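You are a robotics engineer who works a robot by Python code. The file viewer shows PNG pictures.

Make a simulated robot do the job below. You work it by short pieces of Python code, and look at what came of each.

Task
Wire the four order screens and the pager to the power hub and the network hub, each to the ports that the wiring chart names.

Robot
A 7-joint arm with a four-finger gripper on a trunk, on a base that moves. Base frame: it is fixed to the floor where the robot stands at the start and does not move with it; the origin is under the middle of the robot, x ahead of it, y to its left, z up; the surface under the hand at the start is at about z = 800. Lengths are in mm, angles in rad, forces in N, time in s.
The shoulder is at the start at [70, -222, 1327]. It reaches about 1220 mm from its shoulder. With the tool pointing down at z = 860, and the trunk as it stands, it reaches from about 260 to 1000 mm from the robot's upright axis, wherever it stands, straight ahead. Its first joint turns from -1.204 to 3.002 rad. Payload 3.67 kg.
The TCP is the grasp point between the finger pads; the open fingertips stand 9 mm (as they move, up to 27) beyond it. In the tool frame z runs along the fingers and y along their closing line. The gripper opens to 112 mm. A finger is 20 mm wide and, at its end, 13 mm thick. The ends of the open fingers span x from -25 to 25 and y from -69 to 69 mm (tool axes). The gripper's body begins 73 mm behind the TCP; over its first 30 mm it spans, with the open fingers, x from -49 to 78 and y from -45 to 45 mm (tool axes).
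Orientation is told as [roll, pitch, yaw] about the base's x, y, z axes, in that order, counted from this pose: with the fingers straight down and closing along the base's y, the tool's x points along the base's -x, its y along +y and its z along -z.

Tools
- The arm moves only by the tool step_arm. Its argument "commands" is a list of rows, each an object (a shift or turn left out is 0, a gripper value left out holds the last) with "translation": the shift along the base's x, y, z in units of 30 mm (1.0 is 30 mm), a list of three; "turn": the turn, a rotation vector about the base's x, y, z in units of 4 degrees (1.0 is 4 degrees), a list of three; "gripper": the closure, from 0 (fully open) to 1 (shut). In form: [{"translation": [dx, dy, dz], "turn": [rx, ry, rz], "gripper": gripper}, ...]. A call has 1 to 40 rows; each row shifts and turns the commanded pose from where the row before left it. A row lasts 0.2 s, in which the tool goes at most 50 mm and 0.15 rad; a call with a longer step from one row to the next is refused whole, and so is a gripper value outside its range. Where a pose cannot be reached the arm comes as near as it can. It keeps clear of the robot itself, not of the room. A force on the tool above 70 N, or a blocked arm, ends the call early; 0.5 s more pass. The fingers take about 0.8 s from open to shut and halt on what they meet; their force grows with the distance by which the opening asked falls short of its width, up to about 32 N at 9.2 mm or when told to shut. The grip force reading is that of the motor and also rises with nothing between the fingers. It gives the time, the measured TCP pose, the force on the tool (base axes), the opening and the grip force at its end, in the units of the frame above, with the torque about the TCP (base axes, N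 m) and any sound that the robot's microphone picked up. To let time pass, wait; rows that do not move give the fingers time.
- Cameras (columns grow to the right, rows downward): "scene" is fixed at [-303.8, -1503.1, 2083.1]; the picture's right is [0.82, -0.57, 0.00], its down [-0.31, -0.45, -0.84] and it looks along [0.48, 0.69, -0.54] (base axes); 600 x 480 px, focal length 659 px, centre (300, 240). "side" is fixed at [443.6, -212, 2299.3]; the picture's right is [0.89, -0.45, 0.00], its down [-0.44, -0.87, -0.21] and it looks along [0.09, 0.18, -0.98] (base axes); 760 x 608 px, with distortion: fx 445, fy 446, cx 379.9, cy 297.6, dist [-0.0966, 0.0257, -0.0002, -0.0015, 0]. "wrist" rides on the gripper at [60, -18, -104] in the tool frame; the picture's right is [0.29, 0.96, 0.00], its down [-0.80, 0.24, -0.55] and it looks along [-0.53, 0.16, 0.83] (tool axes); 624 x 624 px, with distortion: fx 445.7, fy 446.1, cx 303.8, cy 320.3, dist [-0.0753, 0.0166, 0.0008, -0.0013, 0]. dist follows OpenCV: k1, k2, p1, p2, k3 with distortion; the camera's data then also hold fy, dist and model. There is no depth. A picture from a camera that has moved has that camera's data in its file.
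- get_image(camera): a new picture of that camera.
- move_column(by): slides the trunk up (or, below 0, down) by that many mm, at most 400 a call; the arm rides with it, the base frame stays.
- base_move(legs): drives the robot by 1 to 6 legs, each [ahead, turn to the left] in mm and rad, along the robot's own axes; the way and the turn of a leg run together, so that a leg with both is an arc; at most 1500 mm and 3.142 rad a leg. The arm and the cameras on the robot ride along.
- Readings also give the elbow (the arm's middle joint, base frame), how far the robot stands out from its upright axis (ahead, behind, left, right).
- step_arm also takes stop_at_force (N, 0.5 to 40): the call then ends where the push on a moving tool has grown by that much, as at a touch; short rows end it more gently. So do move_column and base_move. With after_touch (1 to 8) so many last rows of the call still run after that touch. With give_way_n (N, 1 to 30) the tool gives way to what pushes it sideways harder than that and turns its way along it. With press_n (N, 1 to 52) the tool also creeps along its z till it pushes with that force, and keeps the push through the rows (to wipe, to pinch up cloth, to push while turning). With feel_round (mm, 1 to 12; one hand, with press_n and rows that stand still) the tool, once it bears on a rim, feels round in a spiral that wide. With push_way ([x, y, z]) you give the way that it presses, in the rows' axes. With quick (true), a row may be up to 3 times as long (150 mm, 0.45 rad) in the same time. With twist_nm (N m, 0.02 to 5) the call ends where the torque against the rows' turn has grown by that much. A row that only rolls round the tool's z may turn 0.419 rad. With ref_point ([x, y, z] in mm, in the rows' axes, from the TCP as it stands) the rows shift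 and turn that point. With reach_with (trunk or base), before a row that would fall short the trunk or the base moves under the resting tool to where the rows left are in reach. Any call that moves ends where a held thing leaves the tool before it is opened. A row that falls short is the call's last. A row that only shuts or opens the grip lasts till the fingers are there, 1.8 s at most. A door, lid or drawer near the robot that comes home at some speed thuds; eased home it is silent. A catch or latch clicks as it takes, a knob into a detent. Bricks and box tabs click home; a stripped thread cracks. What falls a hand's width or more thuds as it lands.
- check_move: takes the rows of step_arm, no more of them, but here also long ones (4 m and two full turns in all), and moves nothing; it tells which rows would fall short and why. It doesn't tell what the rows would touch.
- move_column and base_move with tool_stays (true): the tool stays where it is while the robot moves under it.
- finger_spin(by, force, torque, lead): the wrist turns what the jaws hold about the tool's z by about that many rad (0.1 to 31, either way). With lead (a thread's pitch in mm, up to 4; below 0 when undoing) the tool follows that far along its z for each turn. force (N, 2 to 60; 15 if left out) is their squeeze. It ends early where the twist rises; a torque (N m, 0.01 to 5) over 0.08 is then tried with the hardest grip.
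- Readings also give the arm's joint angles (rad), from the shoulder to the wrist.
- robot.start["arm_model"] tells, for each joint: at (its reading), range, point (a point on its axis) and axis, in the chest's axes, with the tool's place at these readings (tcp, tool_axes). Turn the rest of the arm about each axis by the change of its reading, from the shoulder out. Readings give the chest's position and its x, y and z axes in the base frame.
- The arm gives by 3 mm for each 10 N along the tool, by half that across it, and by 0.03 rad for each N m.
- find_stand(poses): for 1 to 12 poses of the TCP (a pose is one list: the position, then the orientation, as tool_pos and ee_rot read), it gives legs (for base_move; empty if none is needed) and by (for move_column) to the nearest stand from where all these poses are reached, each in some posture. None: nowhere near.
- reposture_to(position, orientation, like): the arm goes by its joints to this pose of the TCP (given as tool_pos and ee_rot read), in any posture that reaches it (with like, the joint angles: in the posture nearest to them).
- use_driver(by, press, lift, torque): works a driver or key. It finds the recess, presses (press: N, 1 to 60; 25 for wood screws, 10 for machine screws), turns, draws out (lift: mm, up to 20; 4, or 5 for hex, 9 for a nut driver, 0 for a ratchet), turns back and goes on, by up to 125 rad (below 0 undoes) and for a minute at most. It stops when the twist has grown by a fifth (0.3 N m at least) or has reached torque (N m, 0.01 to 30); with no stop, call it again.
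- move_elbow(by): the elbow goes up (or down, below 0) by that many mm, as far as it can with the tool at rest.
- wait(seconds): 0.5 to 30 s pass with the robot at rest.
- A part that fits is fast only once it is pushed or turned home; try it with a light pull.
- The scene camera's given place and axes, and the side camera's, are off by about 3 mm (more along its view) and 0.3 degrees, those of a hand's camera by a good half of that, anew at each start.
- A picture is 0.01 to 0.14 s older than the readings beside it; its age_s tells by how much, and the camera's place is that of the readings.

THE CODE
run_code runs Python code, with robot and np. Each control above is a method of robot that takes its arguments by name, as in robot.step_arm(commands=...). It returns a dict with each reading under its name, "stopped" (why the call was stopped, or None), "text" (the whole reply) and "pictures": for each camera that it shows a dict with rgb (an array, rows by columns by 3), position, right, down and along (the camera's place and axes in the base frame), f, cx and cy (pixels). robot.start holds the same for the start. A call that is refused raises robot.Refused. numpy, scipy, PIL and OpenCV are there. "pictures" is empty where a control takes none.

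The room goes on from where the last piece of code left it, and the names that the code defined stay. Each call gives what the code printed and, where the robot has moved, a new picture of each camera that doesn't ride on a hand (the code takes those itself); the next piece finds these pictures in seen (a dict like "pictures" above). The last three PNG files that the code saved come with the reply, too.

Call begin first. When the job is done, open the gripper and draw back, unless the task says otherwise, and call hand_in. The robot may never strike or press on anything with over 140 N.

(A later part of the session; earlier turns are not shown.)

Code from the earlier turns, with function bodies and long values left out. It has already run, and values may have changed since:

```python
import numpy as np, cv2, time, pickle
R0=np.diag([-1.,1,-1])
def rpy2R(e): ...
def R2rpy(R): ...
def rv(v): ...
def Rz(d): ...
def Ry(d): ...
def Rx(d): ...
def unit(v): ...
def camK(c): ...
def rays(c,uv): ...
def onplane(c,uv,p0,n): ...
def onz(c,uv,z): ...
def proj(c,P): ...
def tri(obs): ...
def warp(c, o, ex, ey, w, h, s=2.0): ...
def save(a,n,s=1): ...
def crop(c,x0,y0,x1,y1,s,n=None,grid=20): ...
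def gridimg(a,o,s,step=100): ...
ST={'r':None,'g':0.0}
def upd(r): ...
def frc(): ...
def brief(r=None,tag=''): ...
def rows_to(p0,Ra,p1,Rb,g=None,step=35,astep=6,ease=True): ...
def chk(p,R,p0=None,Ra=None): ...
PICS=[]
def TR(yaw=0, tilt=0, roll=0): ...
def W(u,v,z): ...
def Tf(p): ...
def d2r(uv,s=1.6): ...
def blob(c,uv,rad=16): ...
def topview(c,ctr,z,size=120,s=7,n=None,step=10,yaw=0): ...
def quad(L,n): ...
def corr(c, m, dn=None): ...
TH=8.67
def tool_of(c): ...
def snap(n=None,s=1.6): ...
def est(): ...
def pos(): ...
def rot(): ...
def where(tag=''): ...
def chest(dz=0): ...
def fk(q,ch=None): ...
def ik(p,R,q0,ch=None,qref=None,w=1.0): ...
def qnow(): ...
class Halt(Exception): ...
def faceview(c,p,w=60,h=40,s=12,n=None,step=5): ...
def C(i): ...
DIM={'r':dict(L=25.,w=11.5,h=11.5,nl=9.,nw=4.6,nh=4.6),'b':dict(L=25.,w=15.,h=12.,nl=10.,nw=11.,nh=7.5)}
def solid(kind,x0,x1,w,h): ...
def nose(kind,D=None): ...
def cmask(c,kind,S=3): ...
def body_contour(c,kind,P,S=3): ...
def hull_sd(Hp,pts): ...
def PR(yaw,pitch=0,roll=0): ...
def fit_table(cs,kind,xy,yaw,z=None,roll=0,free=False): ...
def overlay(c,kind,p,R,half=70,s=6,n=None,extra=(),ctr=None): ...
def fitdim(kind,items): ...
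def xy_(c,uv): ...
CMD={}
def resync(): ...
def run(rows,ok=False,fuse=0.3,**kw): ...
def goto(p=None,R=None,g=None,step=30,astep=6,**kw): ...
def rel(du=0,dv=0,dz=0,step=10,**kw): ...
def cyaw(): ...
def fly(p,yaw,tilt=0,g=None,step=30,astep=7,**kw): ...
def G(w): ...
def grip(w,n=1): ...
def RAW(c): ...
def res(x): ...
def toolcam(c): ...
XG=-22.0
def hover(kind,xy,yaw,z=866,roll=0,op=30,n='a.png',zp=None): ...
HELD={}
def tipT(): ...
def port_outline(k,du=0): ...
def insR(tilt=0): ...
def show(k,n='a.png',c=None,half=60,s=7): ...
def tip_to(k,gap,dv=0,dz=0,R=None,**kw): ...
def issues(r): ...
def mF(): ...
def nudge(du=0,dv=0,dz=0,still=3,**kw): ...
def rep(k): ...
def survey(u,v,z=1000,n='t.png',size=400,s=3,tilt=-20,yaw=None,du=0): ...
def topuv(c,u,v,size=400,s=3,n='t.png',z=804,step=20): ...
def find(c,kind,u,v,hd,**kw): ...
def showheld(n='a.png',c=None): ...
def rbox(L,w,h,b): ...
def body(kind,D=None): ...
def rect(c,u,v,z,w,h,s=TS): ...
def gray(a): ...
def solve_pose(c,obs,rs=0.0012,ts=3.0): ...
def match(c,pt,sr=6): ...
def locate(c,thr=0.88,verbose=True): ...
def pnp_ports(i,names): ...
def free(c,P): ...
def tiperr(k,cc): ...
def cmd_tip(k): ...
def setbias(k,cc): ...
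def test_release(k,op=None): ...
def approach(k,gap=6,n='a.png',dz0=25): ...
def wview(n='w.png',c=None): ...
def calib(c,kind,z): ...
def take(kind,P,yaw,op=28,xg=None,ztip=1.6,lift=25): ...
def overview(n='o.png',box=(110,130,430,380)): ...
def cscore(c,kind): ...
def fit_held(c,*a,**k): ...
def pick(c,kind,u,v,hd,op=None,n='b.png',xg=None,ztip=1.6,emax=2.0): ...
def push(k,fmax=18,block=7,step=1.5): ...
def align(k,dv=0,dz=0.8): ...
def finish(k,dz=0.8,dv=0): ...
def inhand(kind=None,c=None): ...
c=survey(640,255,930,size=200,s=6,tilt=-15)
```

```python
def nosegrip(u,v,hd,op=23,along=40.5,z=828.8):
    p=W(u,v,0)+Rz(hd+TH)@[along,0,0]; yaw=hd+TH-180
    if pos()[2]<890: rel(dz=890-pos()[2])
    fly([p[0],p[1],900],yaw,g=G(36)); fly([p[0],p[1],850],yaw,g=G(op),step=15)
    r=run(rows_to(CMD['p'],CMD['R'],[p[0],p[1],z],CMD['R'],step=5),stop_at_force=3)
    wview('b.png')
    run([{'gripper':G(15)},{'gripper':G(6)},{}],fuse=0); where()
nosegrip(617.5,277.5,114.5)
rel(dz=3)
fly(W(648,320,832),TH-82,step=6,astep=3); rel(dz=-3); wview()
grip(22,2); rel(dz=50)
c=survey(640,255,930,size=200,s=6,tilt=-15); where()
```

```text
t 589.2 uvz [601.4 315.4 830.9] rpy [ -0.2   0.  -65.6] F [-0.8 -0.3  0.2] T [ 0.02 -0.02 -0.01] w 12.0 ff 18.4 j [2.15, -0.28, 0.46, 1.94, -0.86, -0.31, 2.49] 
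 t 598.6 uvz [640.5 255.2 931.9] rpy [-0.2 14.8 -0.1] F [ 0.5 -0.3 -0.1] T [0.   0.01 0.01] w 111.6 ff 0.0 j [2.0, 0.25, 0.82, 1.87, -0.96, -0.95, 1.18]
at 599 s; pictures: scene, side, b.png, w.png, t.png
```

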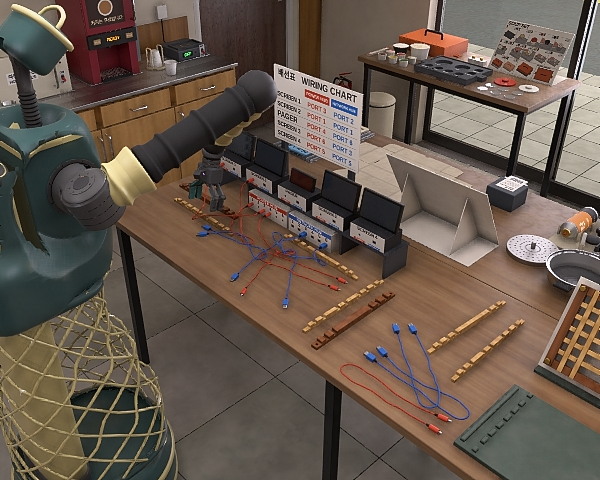

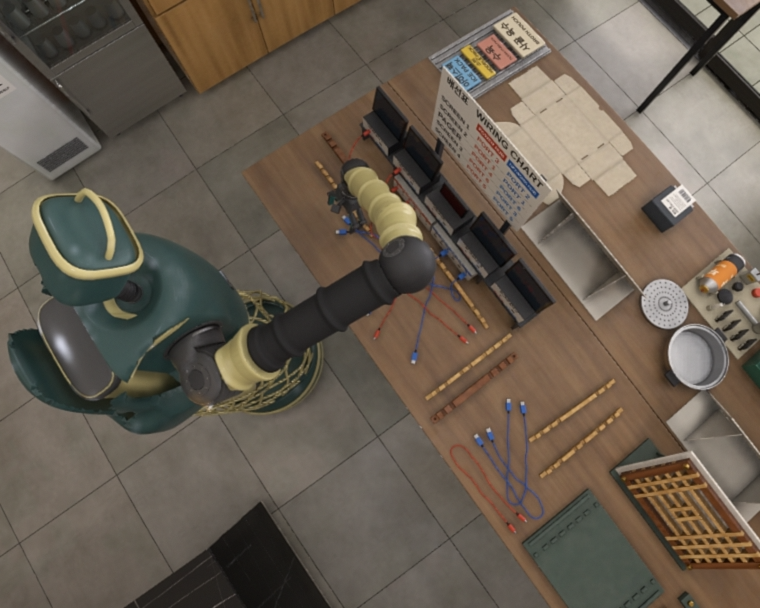

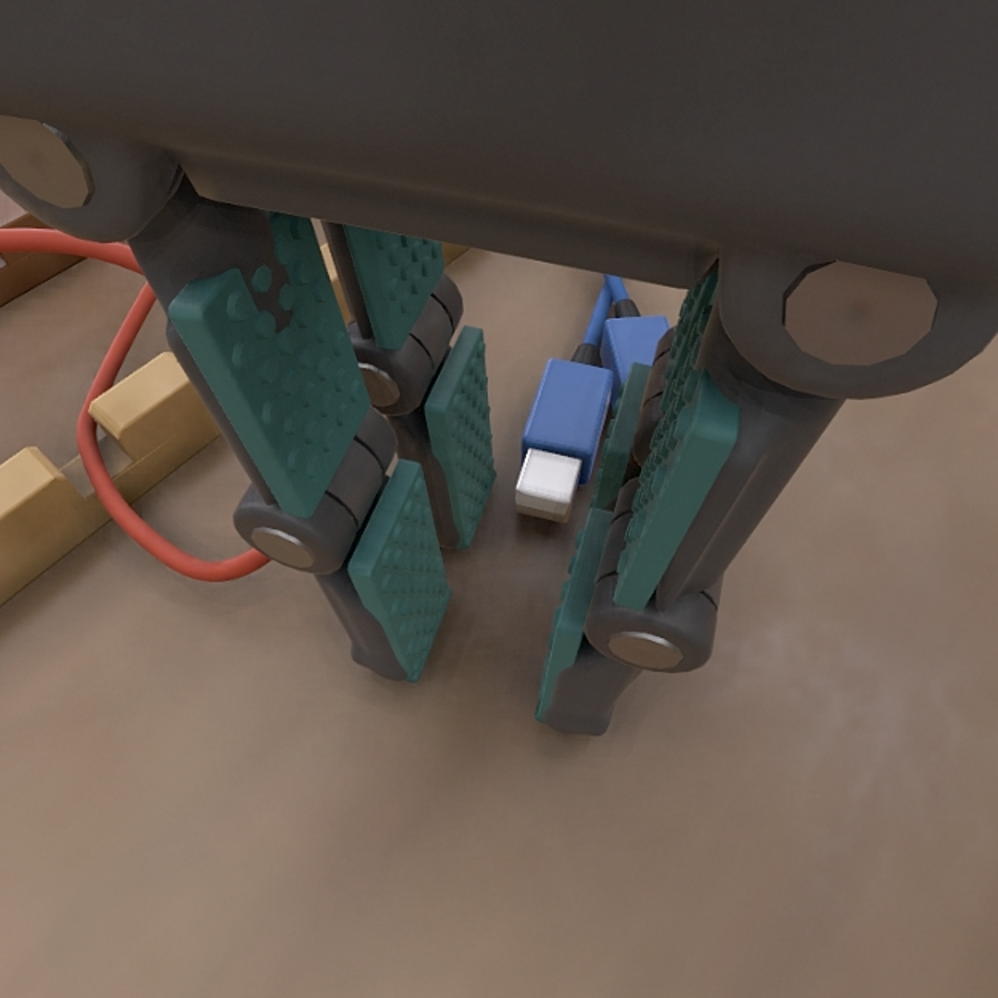

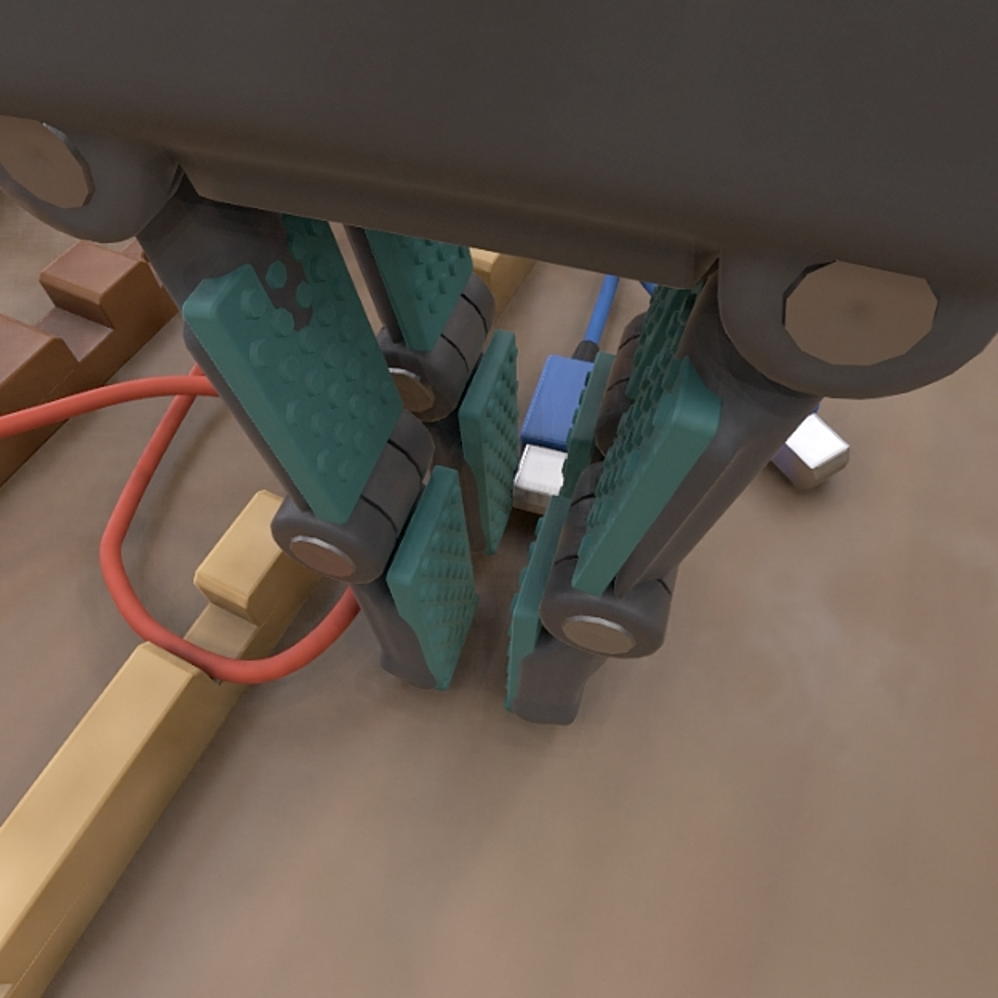

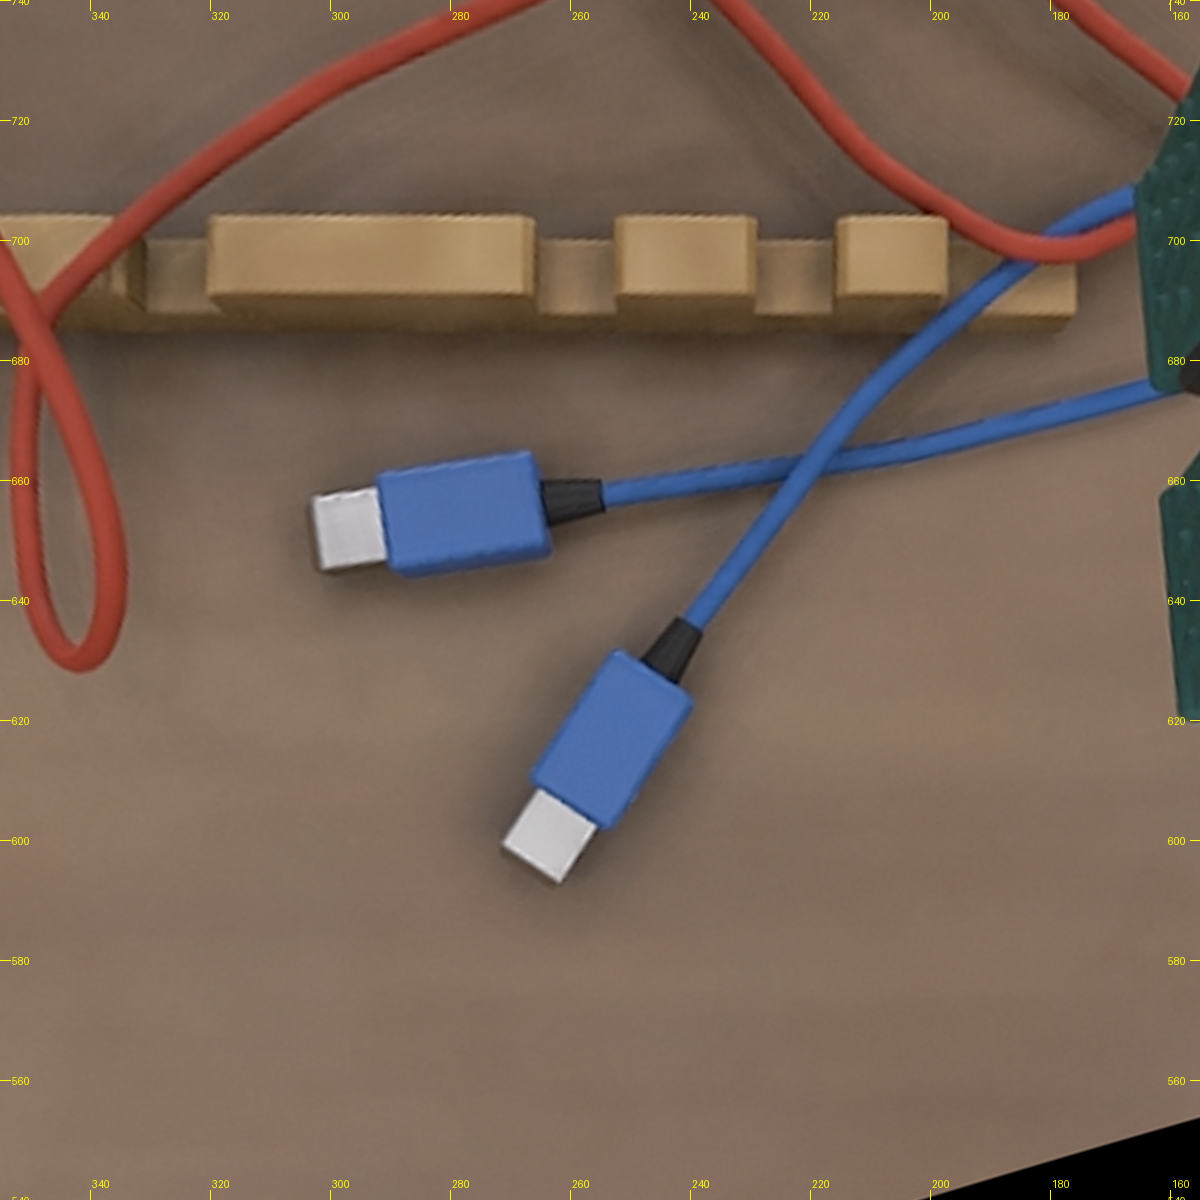

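```python
lib17=r'''
def take(kind,P,yaw,op=28,xg=None,ztip=1.6,lift=25,tilt=0):
    xg=XG if xg is None else xg
    R=TR(yaw,tilt); low=min((R@[x,0,27])[2] for x in(-25,25))
    z=P[2]-DIM[kind]['h']/2+ztip-low
    z0=(P[2]-z-R[2,0]*xg)/R[2,2]; p=P-R@[xg,0,z0]
    fly(p+[0,0,22],yaw,tilt,g=G(op),step=15)
    r=run(rows_to(CMD['p'],CMD['R'],p,CMD['R'],step=5),stop_at_force=4,ok=True)
    if r['stopped']:
        where('touched')
        if pos()[2]>z+2.0: wview(); rel(dz=20); raise Halt('touched high')
        rel(dz=1.0)
    ST['pre']=snap()
    run([{'gripper':G(DIM[kind]['w']+3)},{'gripper':1.0},{}],fuse=0); where('shut')
    z0=(P[2]-CMD['p'][2]-R[2,0]*xg)/R[2,2]
    ST['post']=snap(); HELD.update(k=kind,z0=z0,pitch=-tilt,p=np.array([xg,.4,z0]),R=R0@PR(0,-tilt,0))
    if lift: rel(dz=lift,fuse=.3)
def inhand(kind=None,c=None):
    kind=HELD['k']; c=c or snap(); pt=HELD.get('pitch',0)
    f=fit_held(c,kind,[HELD['p'][0],.4,HELD['z0']+.3],pt,sz=0.05,sp=0.3)
    g=fit_held(c,kind,[HELD['p'][0],.4,HELD['z0']+.3],pt,sz=0.6,sp=6)
    print('held',f[0],'yaw,rms',np.round(f[3:],2),'| free pitch',round(g[2],1),'rms',round(g[4],2))
    if f[4]<1.2 and abs(f[3])<3:
        p=f[0].copy(); p[1]=0.5*p[1]+0.2; HELD.update(p=p)
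    else: print('(fit not used)')
    return c
def pick(c,kind,u,v,hd,op=None,n='b.png',xg=None,ztip=1.6,emax=2.0,tilt=0):
    op=op or (28 if kind=='b' else 25)
    f=find(c,kind,u,v,hd)
    if pos()[2]<890: rel(dz=890-pos()[2])
    p=f[0]+Rz(f[1])@[XG,0,0]
    fly([p[0],p[1],900],f[1],g=G(42))
    P,y,e=hover(kind,f[0],f[1],op=30,n=None)
    if e>emax or np.linalg.norm(P[:2]-f[0][:2])>8: overlay(PICS[-1],kind,P,PR(y),110,4,n); raise Halt('poor fit')
    take(kind,P,y,op=op,xg=xg,ztip=ztip,tilt=tilt); c=inhand(); showheld(n,c)
'''
open('lib17.py','w').write(lib17); exec(lib17)
pick(c,'b',617,253,147,op=24,ztip=1.4,tilt=-5)
fly(W(660,225,900),110,-5,step=15); where()
fly(W(730,215,960),40,-5,step=15); where()
fly(W(790,222,965),TH,-5,step=15); where(); c=inhand(); overview(); wview(c=c);
```

```text
found uv [616.7 252.8 805.5] heading 146.6 rms 0.98
plug [568.76 343.72 805.5 ] yaw 155.1 rms 0.67
shut t 608.5 uvz [632.3 243.7 830.6] rpy [ -0.1   5.  146.4] F [0.2 0.2 0.4] T [ 0.05 -0.02  0.  ] w 16.5 ff 32.0 j [1.83, 0.26, 0.83, 1.99, -1.68, -0.92, -0.83] 
held [-21.45   4.41  23.42] yaw,rms [0.06 2.51] | free pitch 2.7 rms 2.49
(fit not used)
 t 611.9 uvz [658.5 224.2 899.3] rpy [ -0.4   5.1 101.4] F [-0.  -0.1 -0.7] T [ 0.01 -0.   -0.01] w 16.2 ff 31.7 j [1.92, 0.32, 0.87, 1.97, -1.47, -1.0, -0.24] 
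 t 614.8 uvz [731.6 216.9 958.7] rpy [-0.2  5.  31.1] F [ 0.7 -0.2 -1.8] T [ 0.01 -0.   -0.03] w 16.2 ff 31.3 j [2.0, 0.33, 0.87, 1.79, -1.17, -1.04, 0.66] 
 t 616.6 uvz [792.6 222.8 965.1] rpy [ 0.2  5.1 -0.2] F [ 0.3 -0.2 -0.3] T [-0.02 -0.02  0.  ] w 16.2 ff 32.2 j [1.98, 0.29, 0.84, 1.62, -1.04, -1.03, 1.04] 
held [-21.19   0.86  23.42] yaw,rms [-0.83  1.12] | free pitch 1.8 rms 0.95
at 617 s; pictures: scene, side, b.png, o.png, w.png
```

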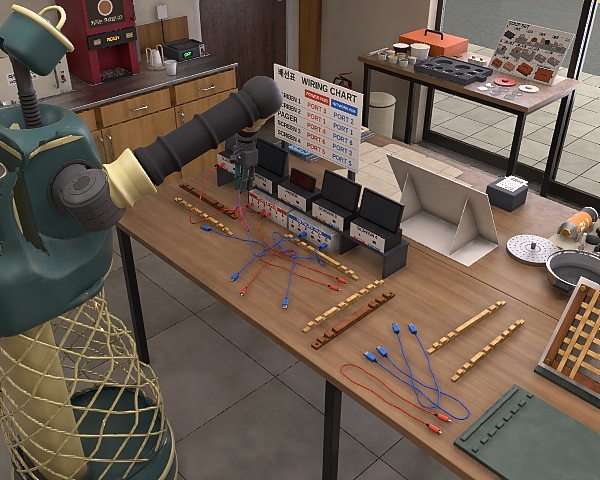

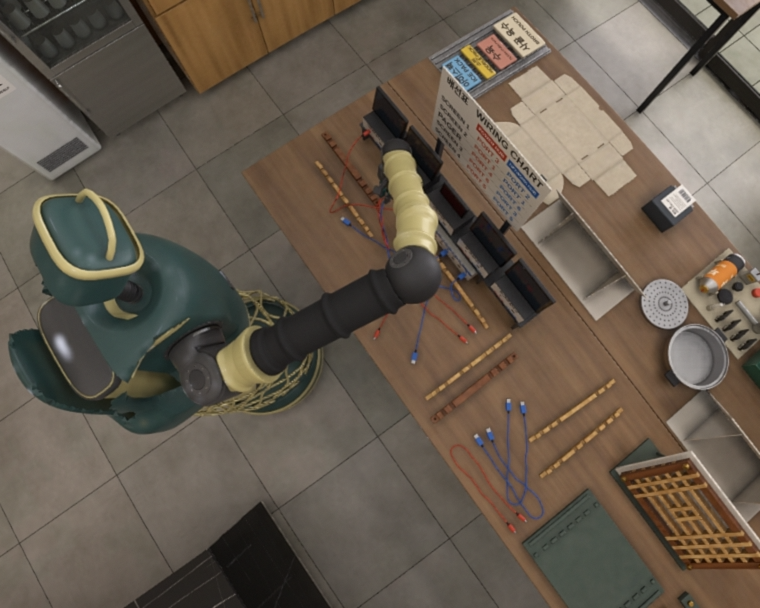

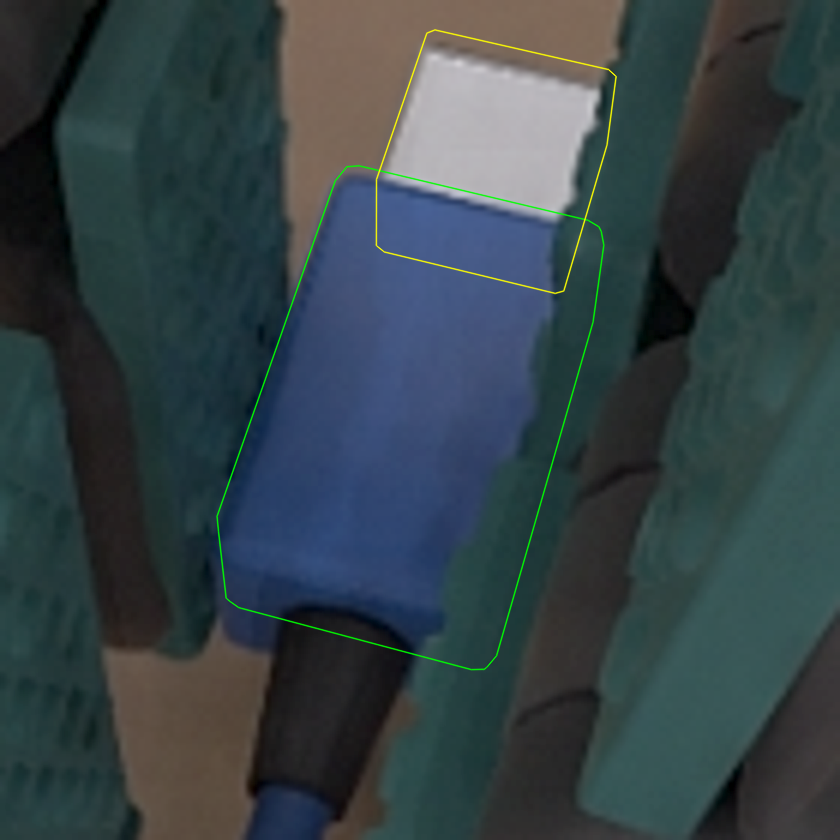

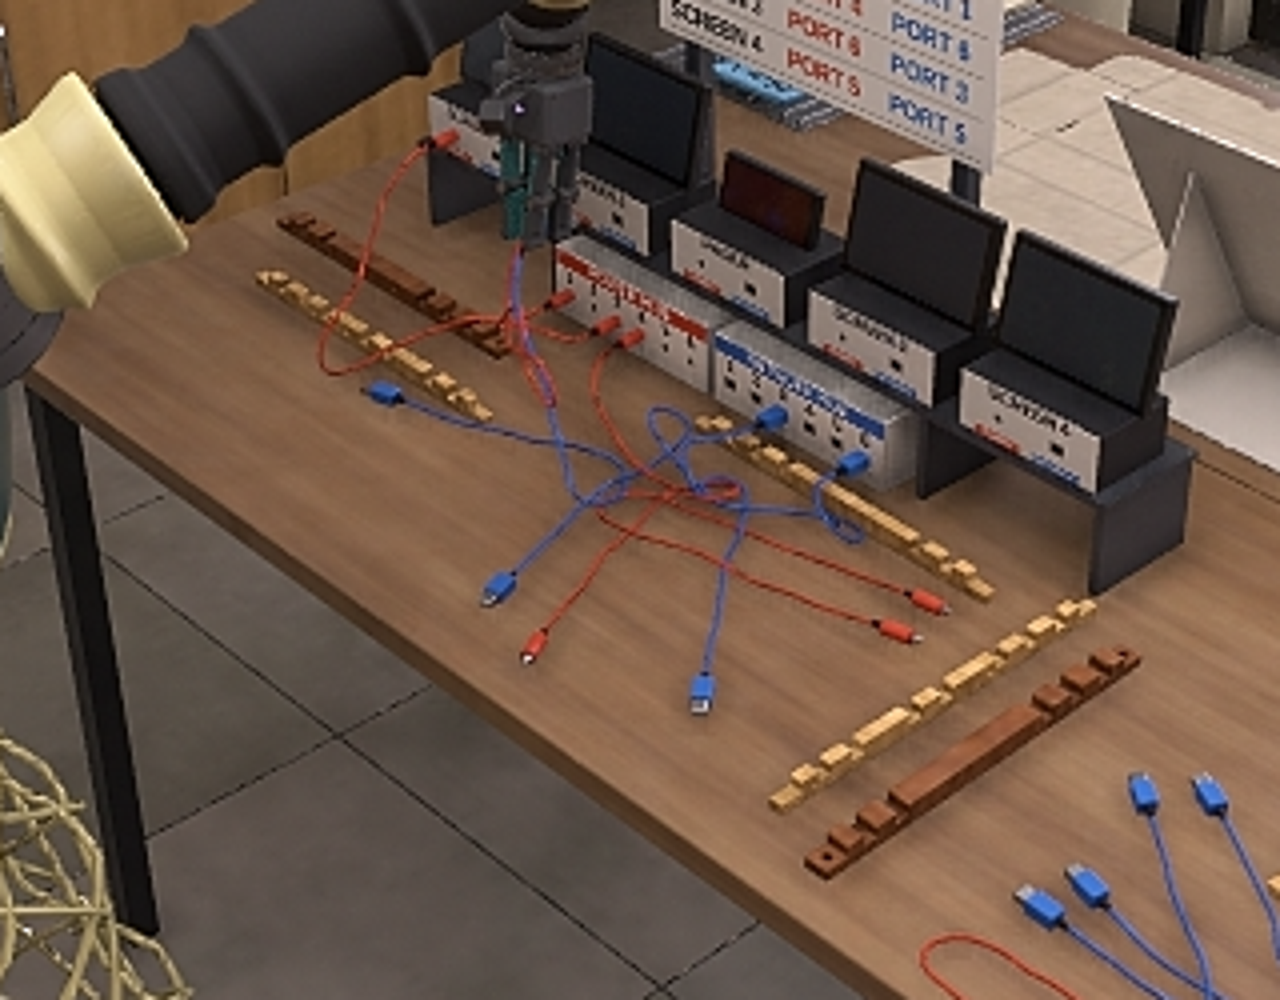

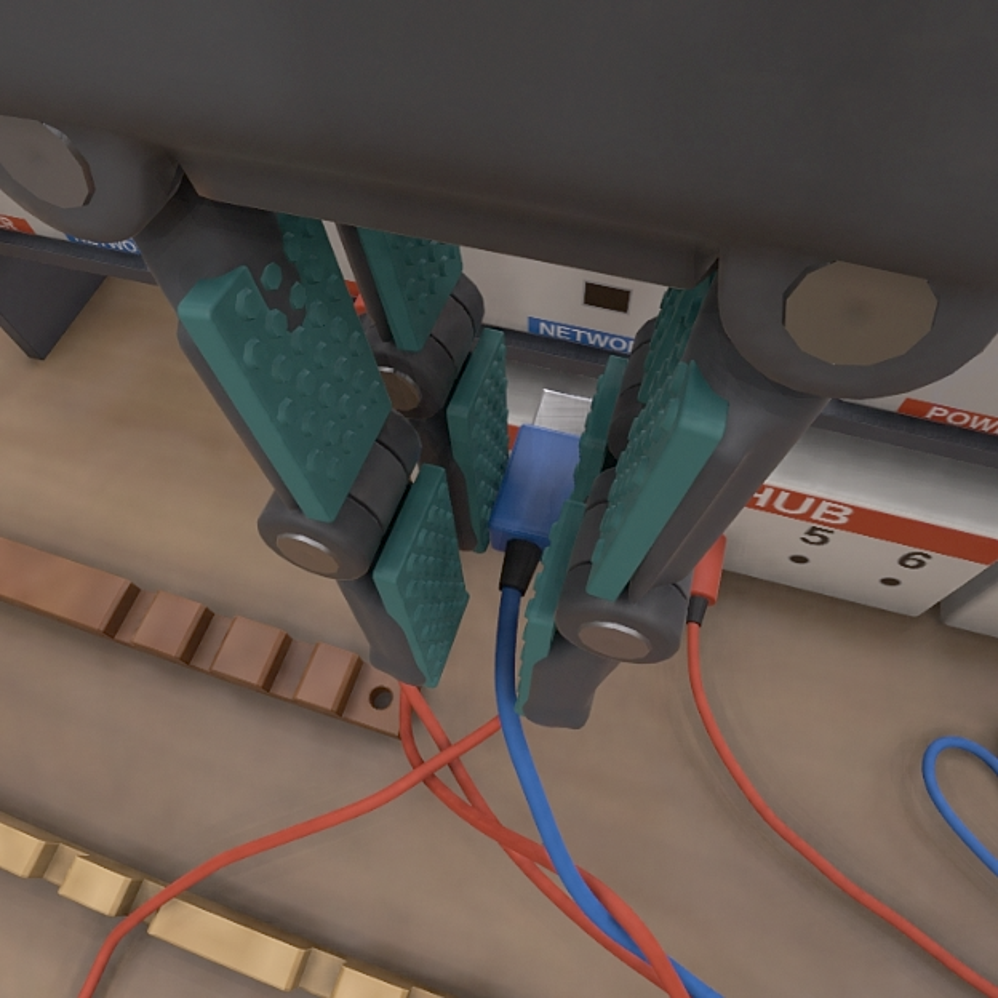

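```python
cc=approach('S2n',dz0=5); showheld('b.png',cc); overview()
```

```text
t 620.2 uvz [840.9 223.9 945.1] rpy [ 0.2  5.2 -0.2] F [ 0.  -0.4  0. ] T [0.   0.02 0.03] w 16.2 ff 32.3 j [1.91, 0.26, 0.84, 1.47, -1.02, -1.06, 0.95] 
located by ['P4d', 'P4t', 'P4u', 'P5', 'P5d', 'P5t', 'P6', 'P6d', 'S1nl0', 'S2nt1', 'PGpl3'] shift [ 0.89 -0.5   0.01] sd [0.29 0.21 0.17] res [0.2 0.2 0.2 0.5 0.2 0.3 0.5 0.5 0.1 0.3 0.6]
tip-port (u,v,z) [-5.41 -0.08  0.6 ] cmd [-6.05  0.14  0.12]
at 620 s; pictures: scene, side, a.png, b.png, o.png
```

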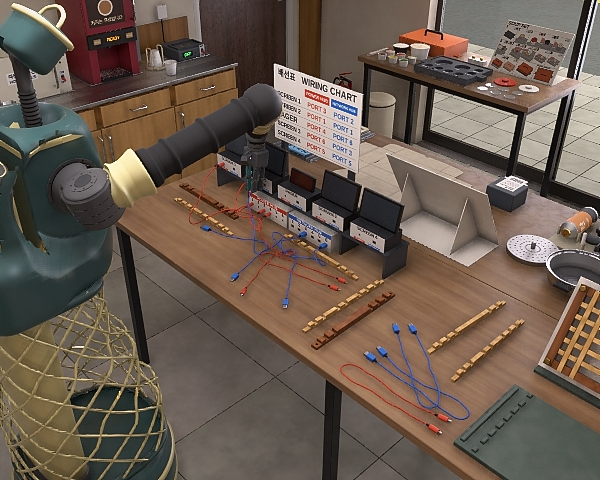

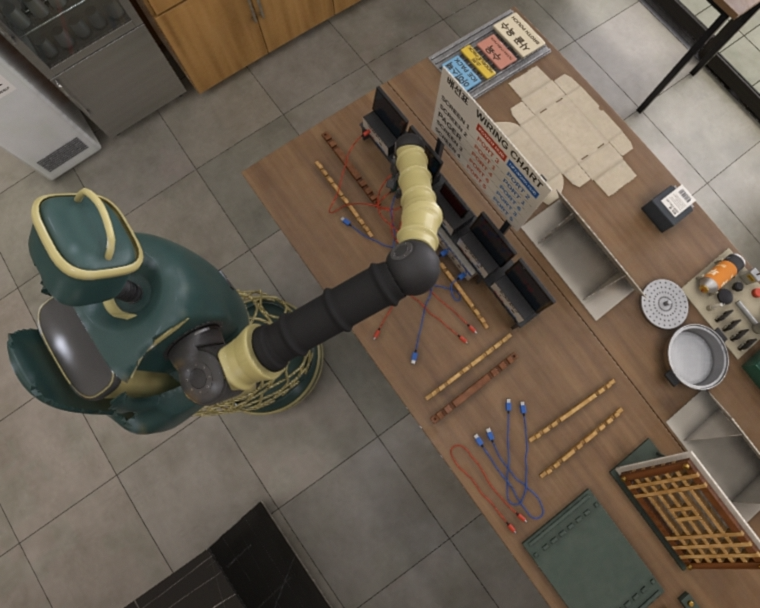

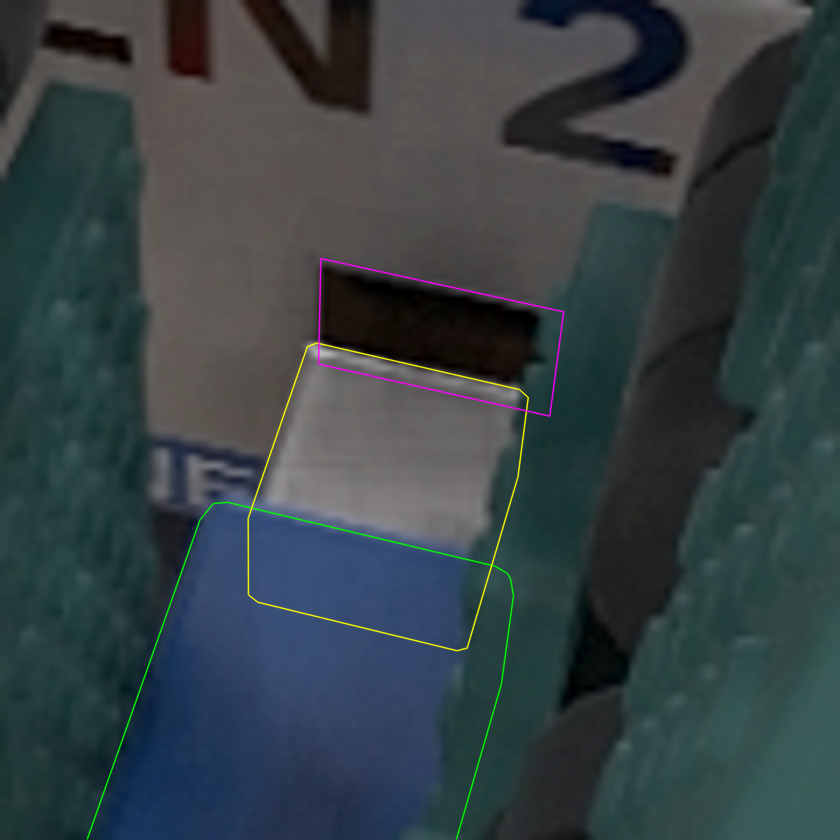

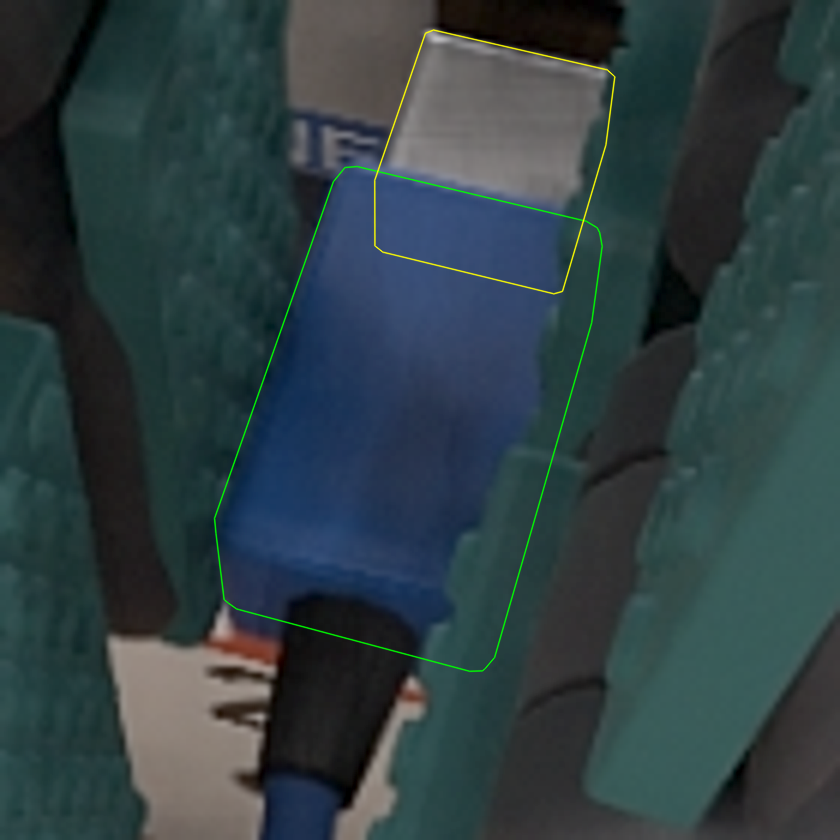

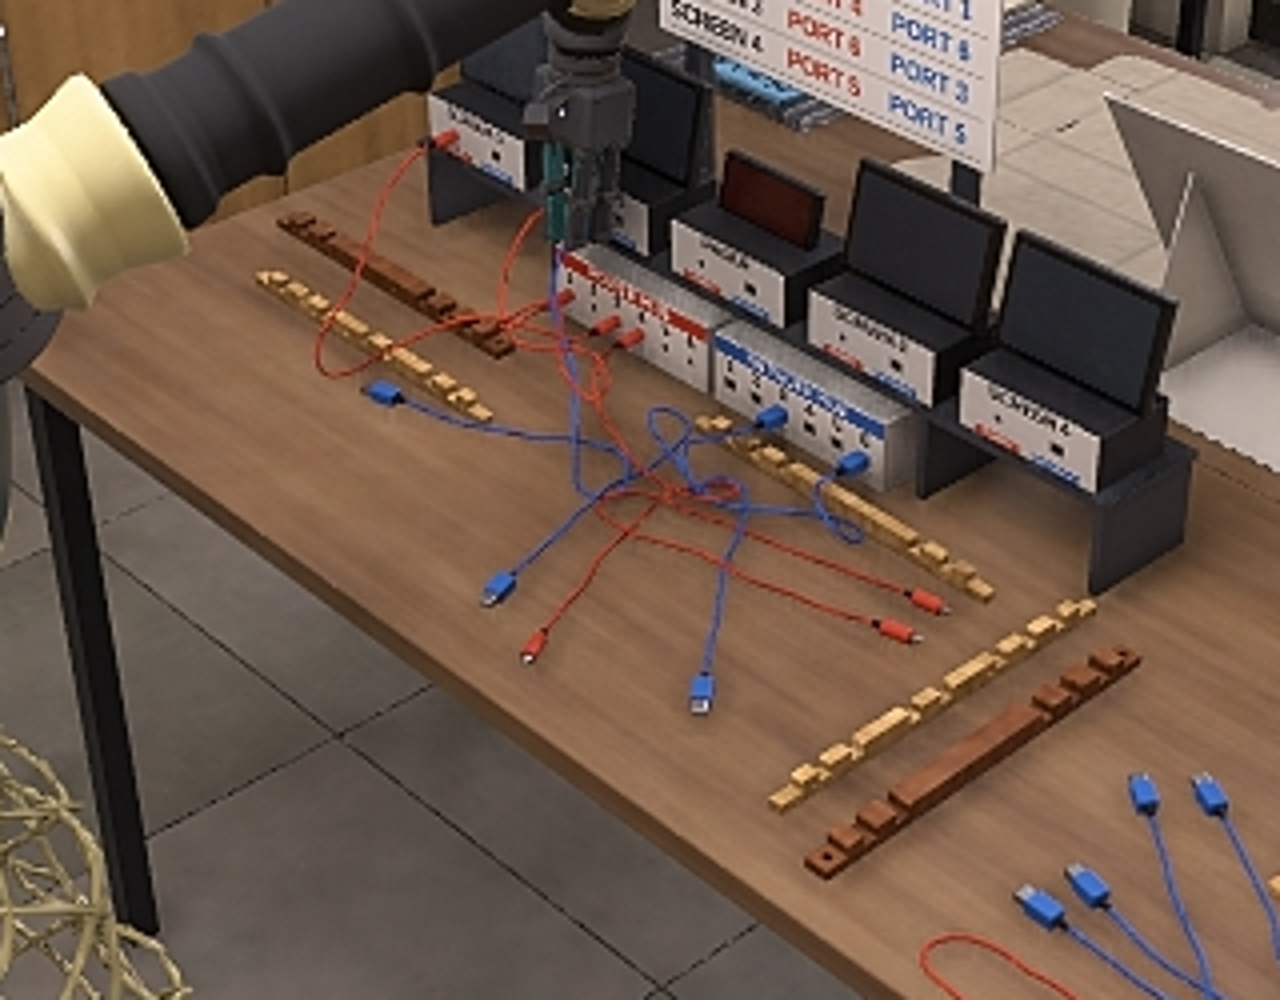

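```python
r=finish('S2n',dz=0.5,dv=0.2)
print(r)
where()
```

```text
>> ['heard: snap']
  (off by [-7.52  0.52  0.66] [-0.12  0.81 -0.13] )
-1.1:(-0 -0 0) 0.4:(-0 0 -0) 0.7:(-3 -2 1) 2.3:(-3 -1 1) 3.5:(-4 -1 2) 4.6:(-5 -2 1) 5.3:(-7 -0 1) 5.9:(-9 -2 1) 7.9:(-8 -1 1) 9.0:(-9 -2 1)* 9.8:(-11 -1 2) 10.1:(-14 -1 0) 10.3:(-18 -2 1) 10.3:(-21 -2 1)
pull test F [ 3.   0.9 -0.5] tip [10.8  0.6  0.8]
released t 636.9 uvz [839.8 223.1 977.8] rpy [ 0.3  4.9 -0.1] F [-0.2  0.2  0.3] T [ 0.02 -0.01  0.01] w 21.8 ff 0.0 j [1.95, 0.27, 0.86, 1.49, -1.01, -1.1, 0.95] 
None
 t 636.9 uvz [839.8 223.1 977.8] rpy [ 0.3  4.9 -0.1] F [-0.2  0.2  0.3] T [ 0.02 -0.01  0.01] w 21.8 ff 0.0 j [1.95, 0.27, 0.86, 1.49, -1.01, -1.1, 0.95]
at 637 s; pictures: scene, side
```

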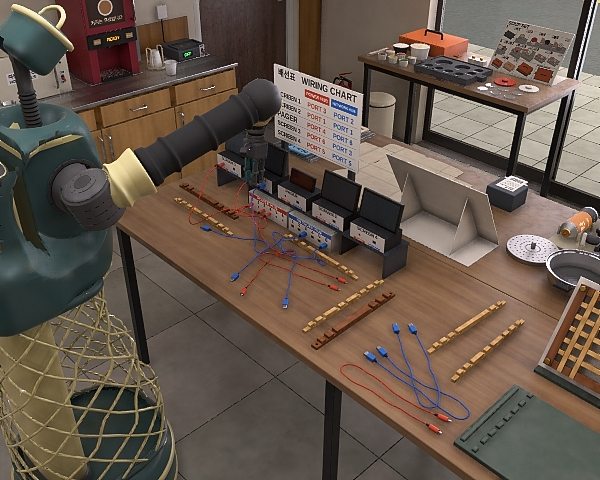

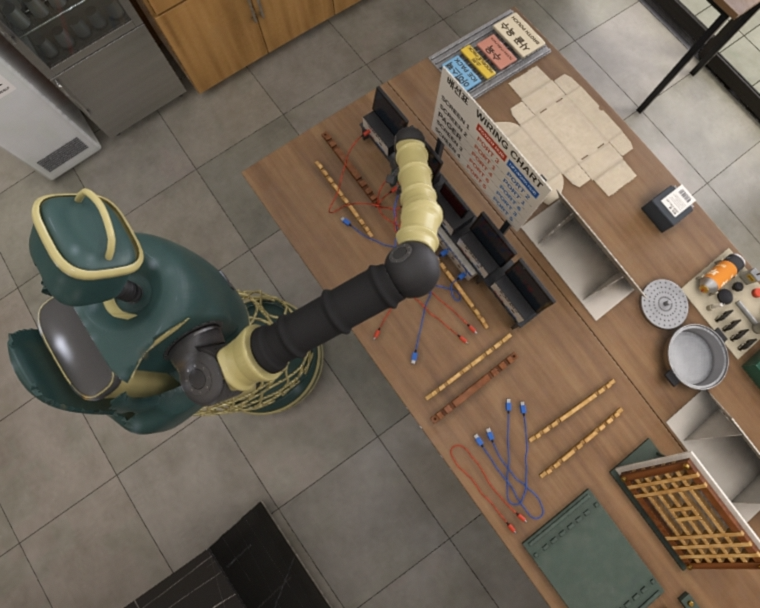

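```python
fly(W(770,220,1000),TH,10,g=G(70))
c=survey(680,170,1060,size=520,s=2)
wview('w.png')
```

```text
at 640 s; pictures: scene, side, t.png, w.png
```

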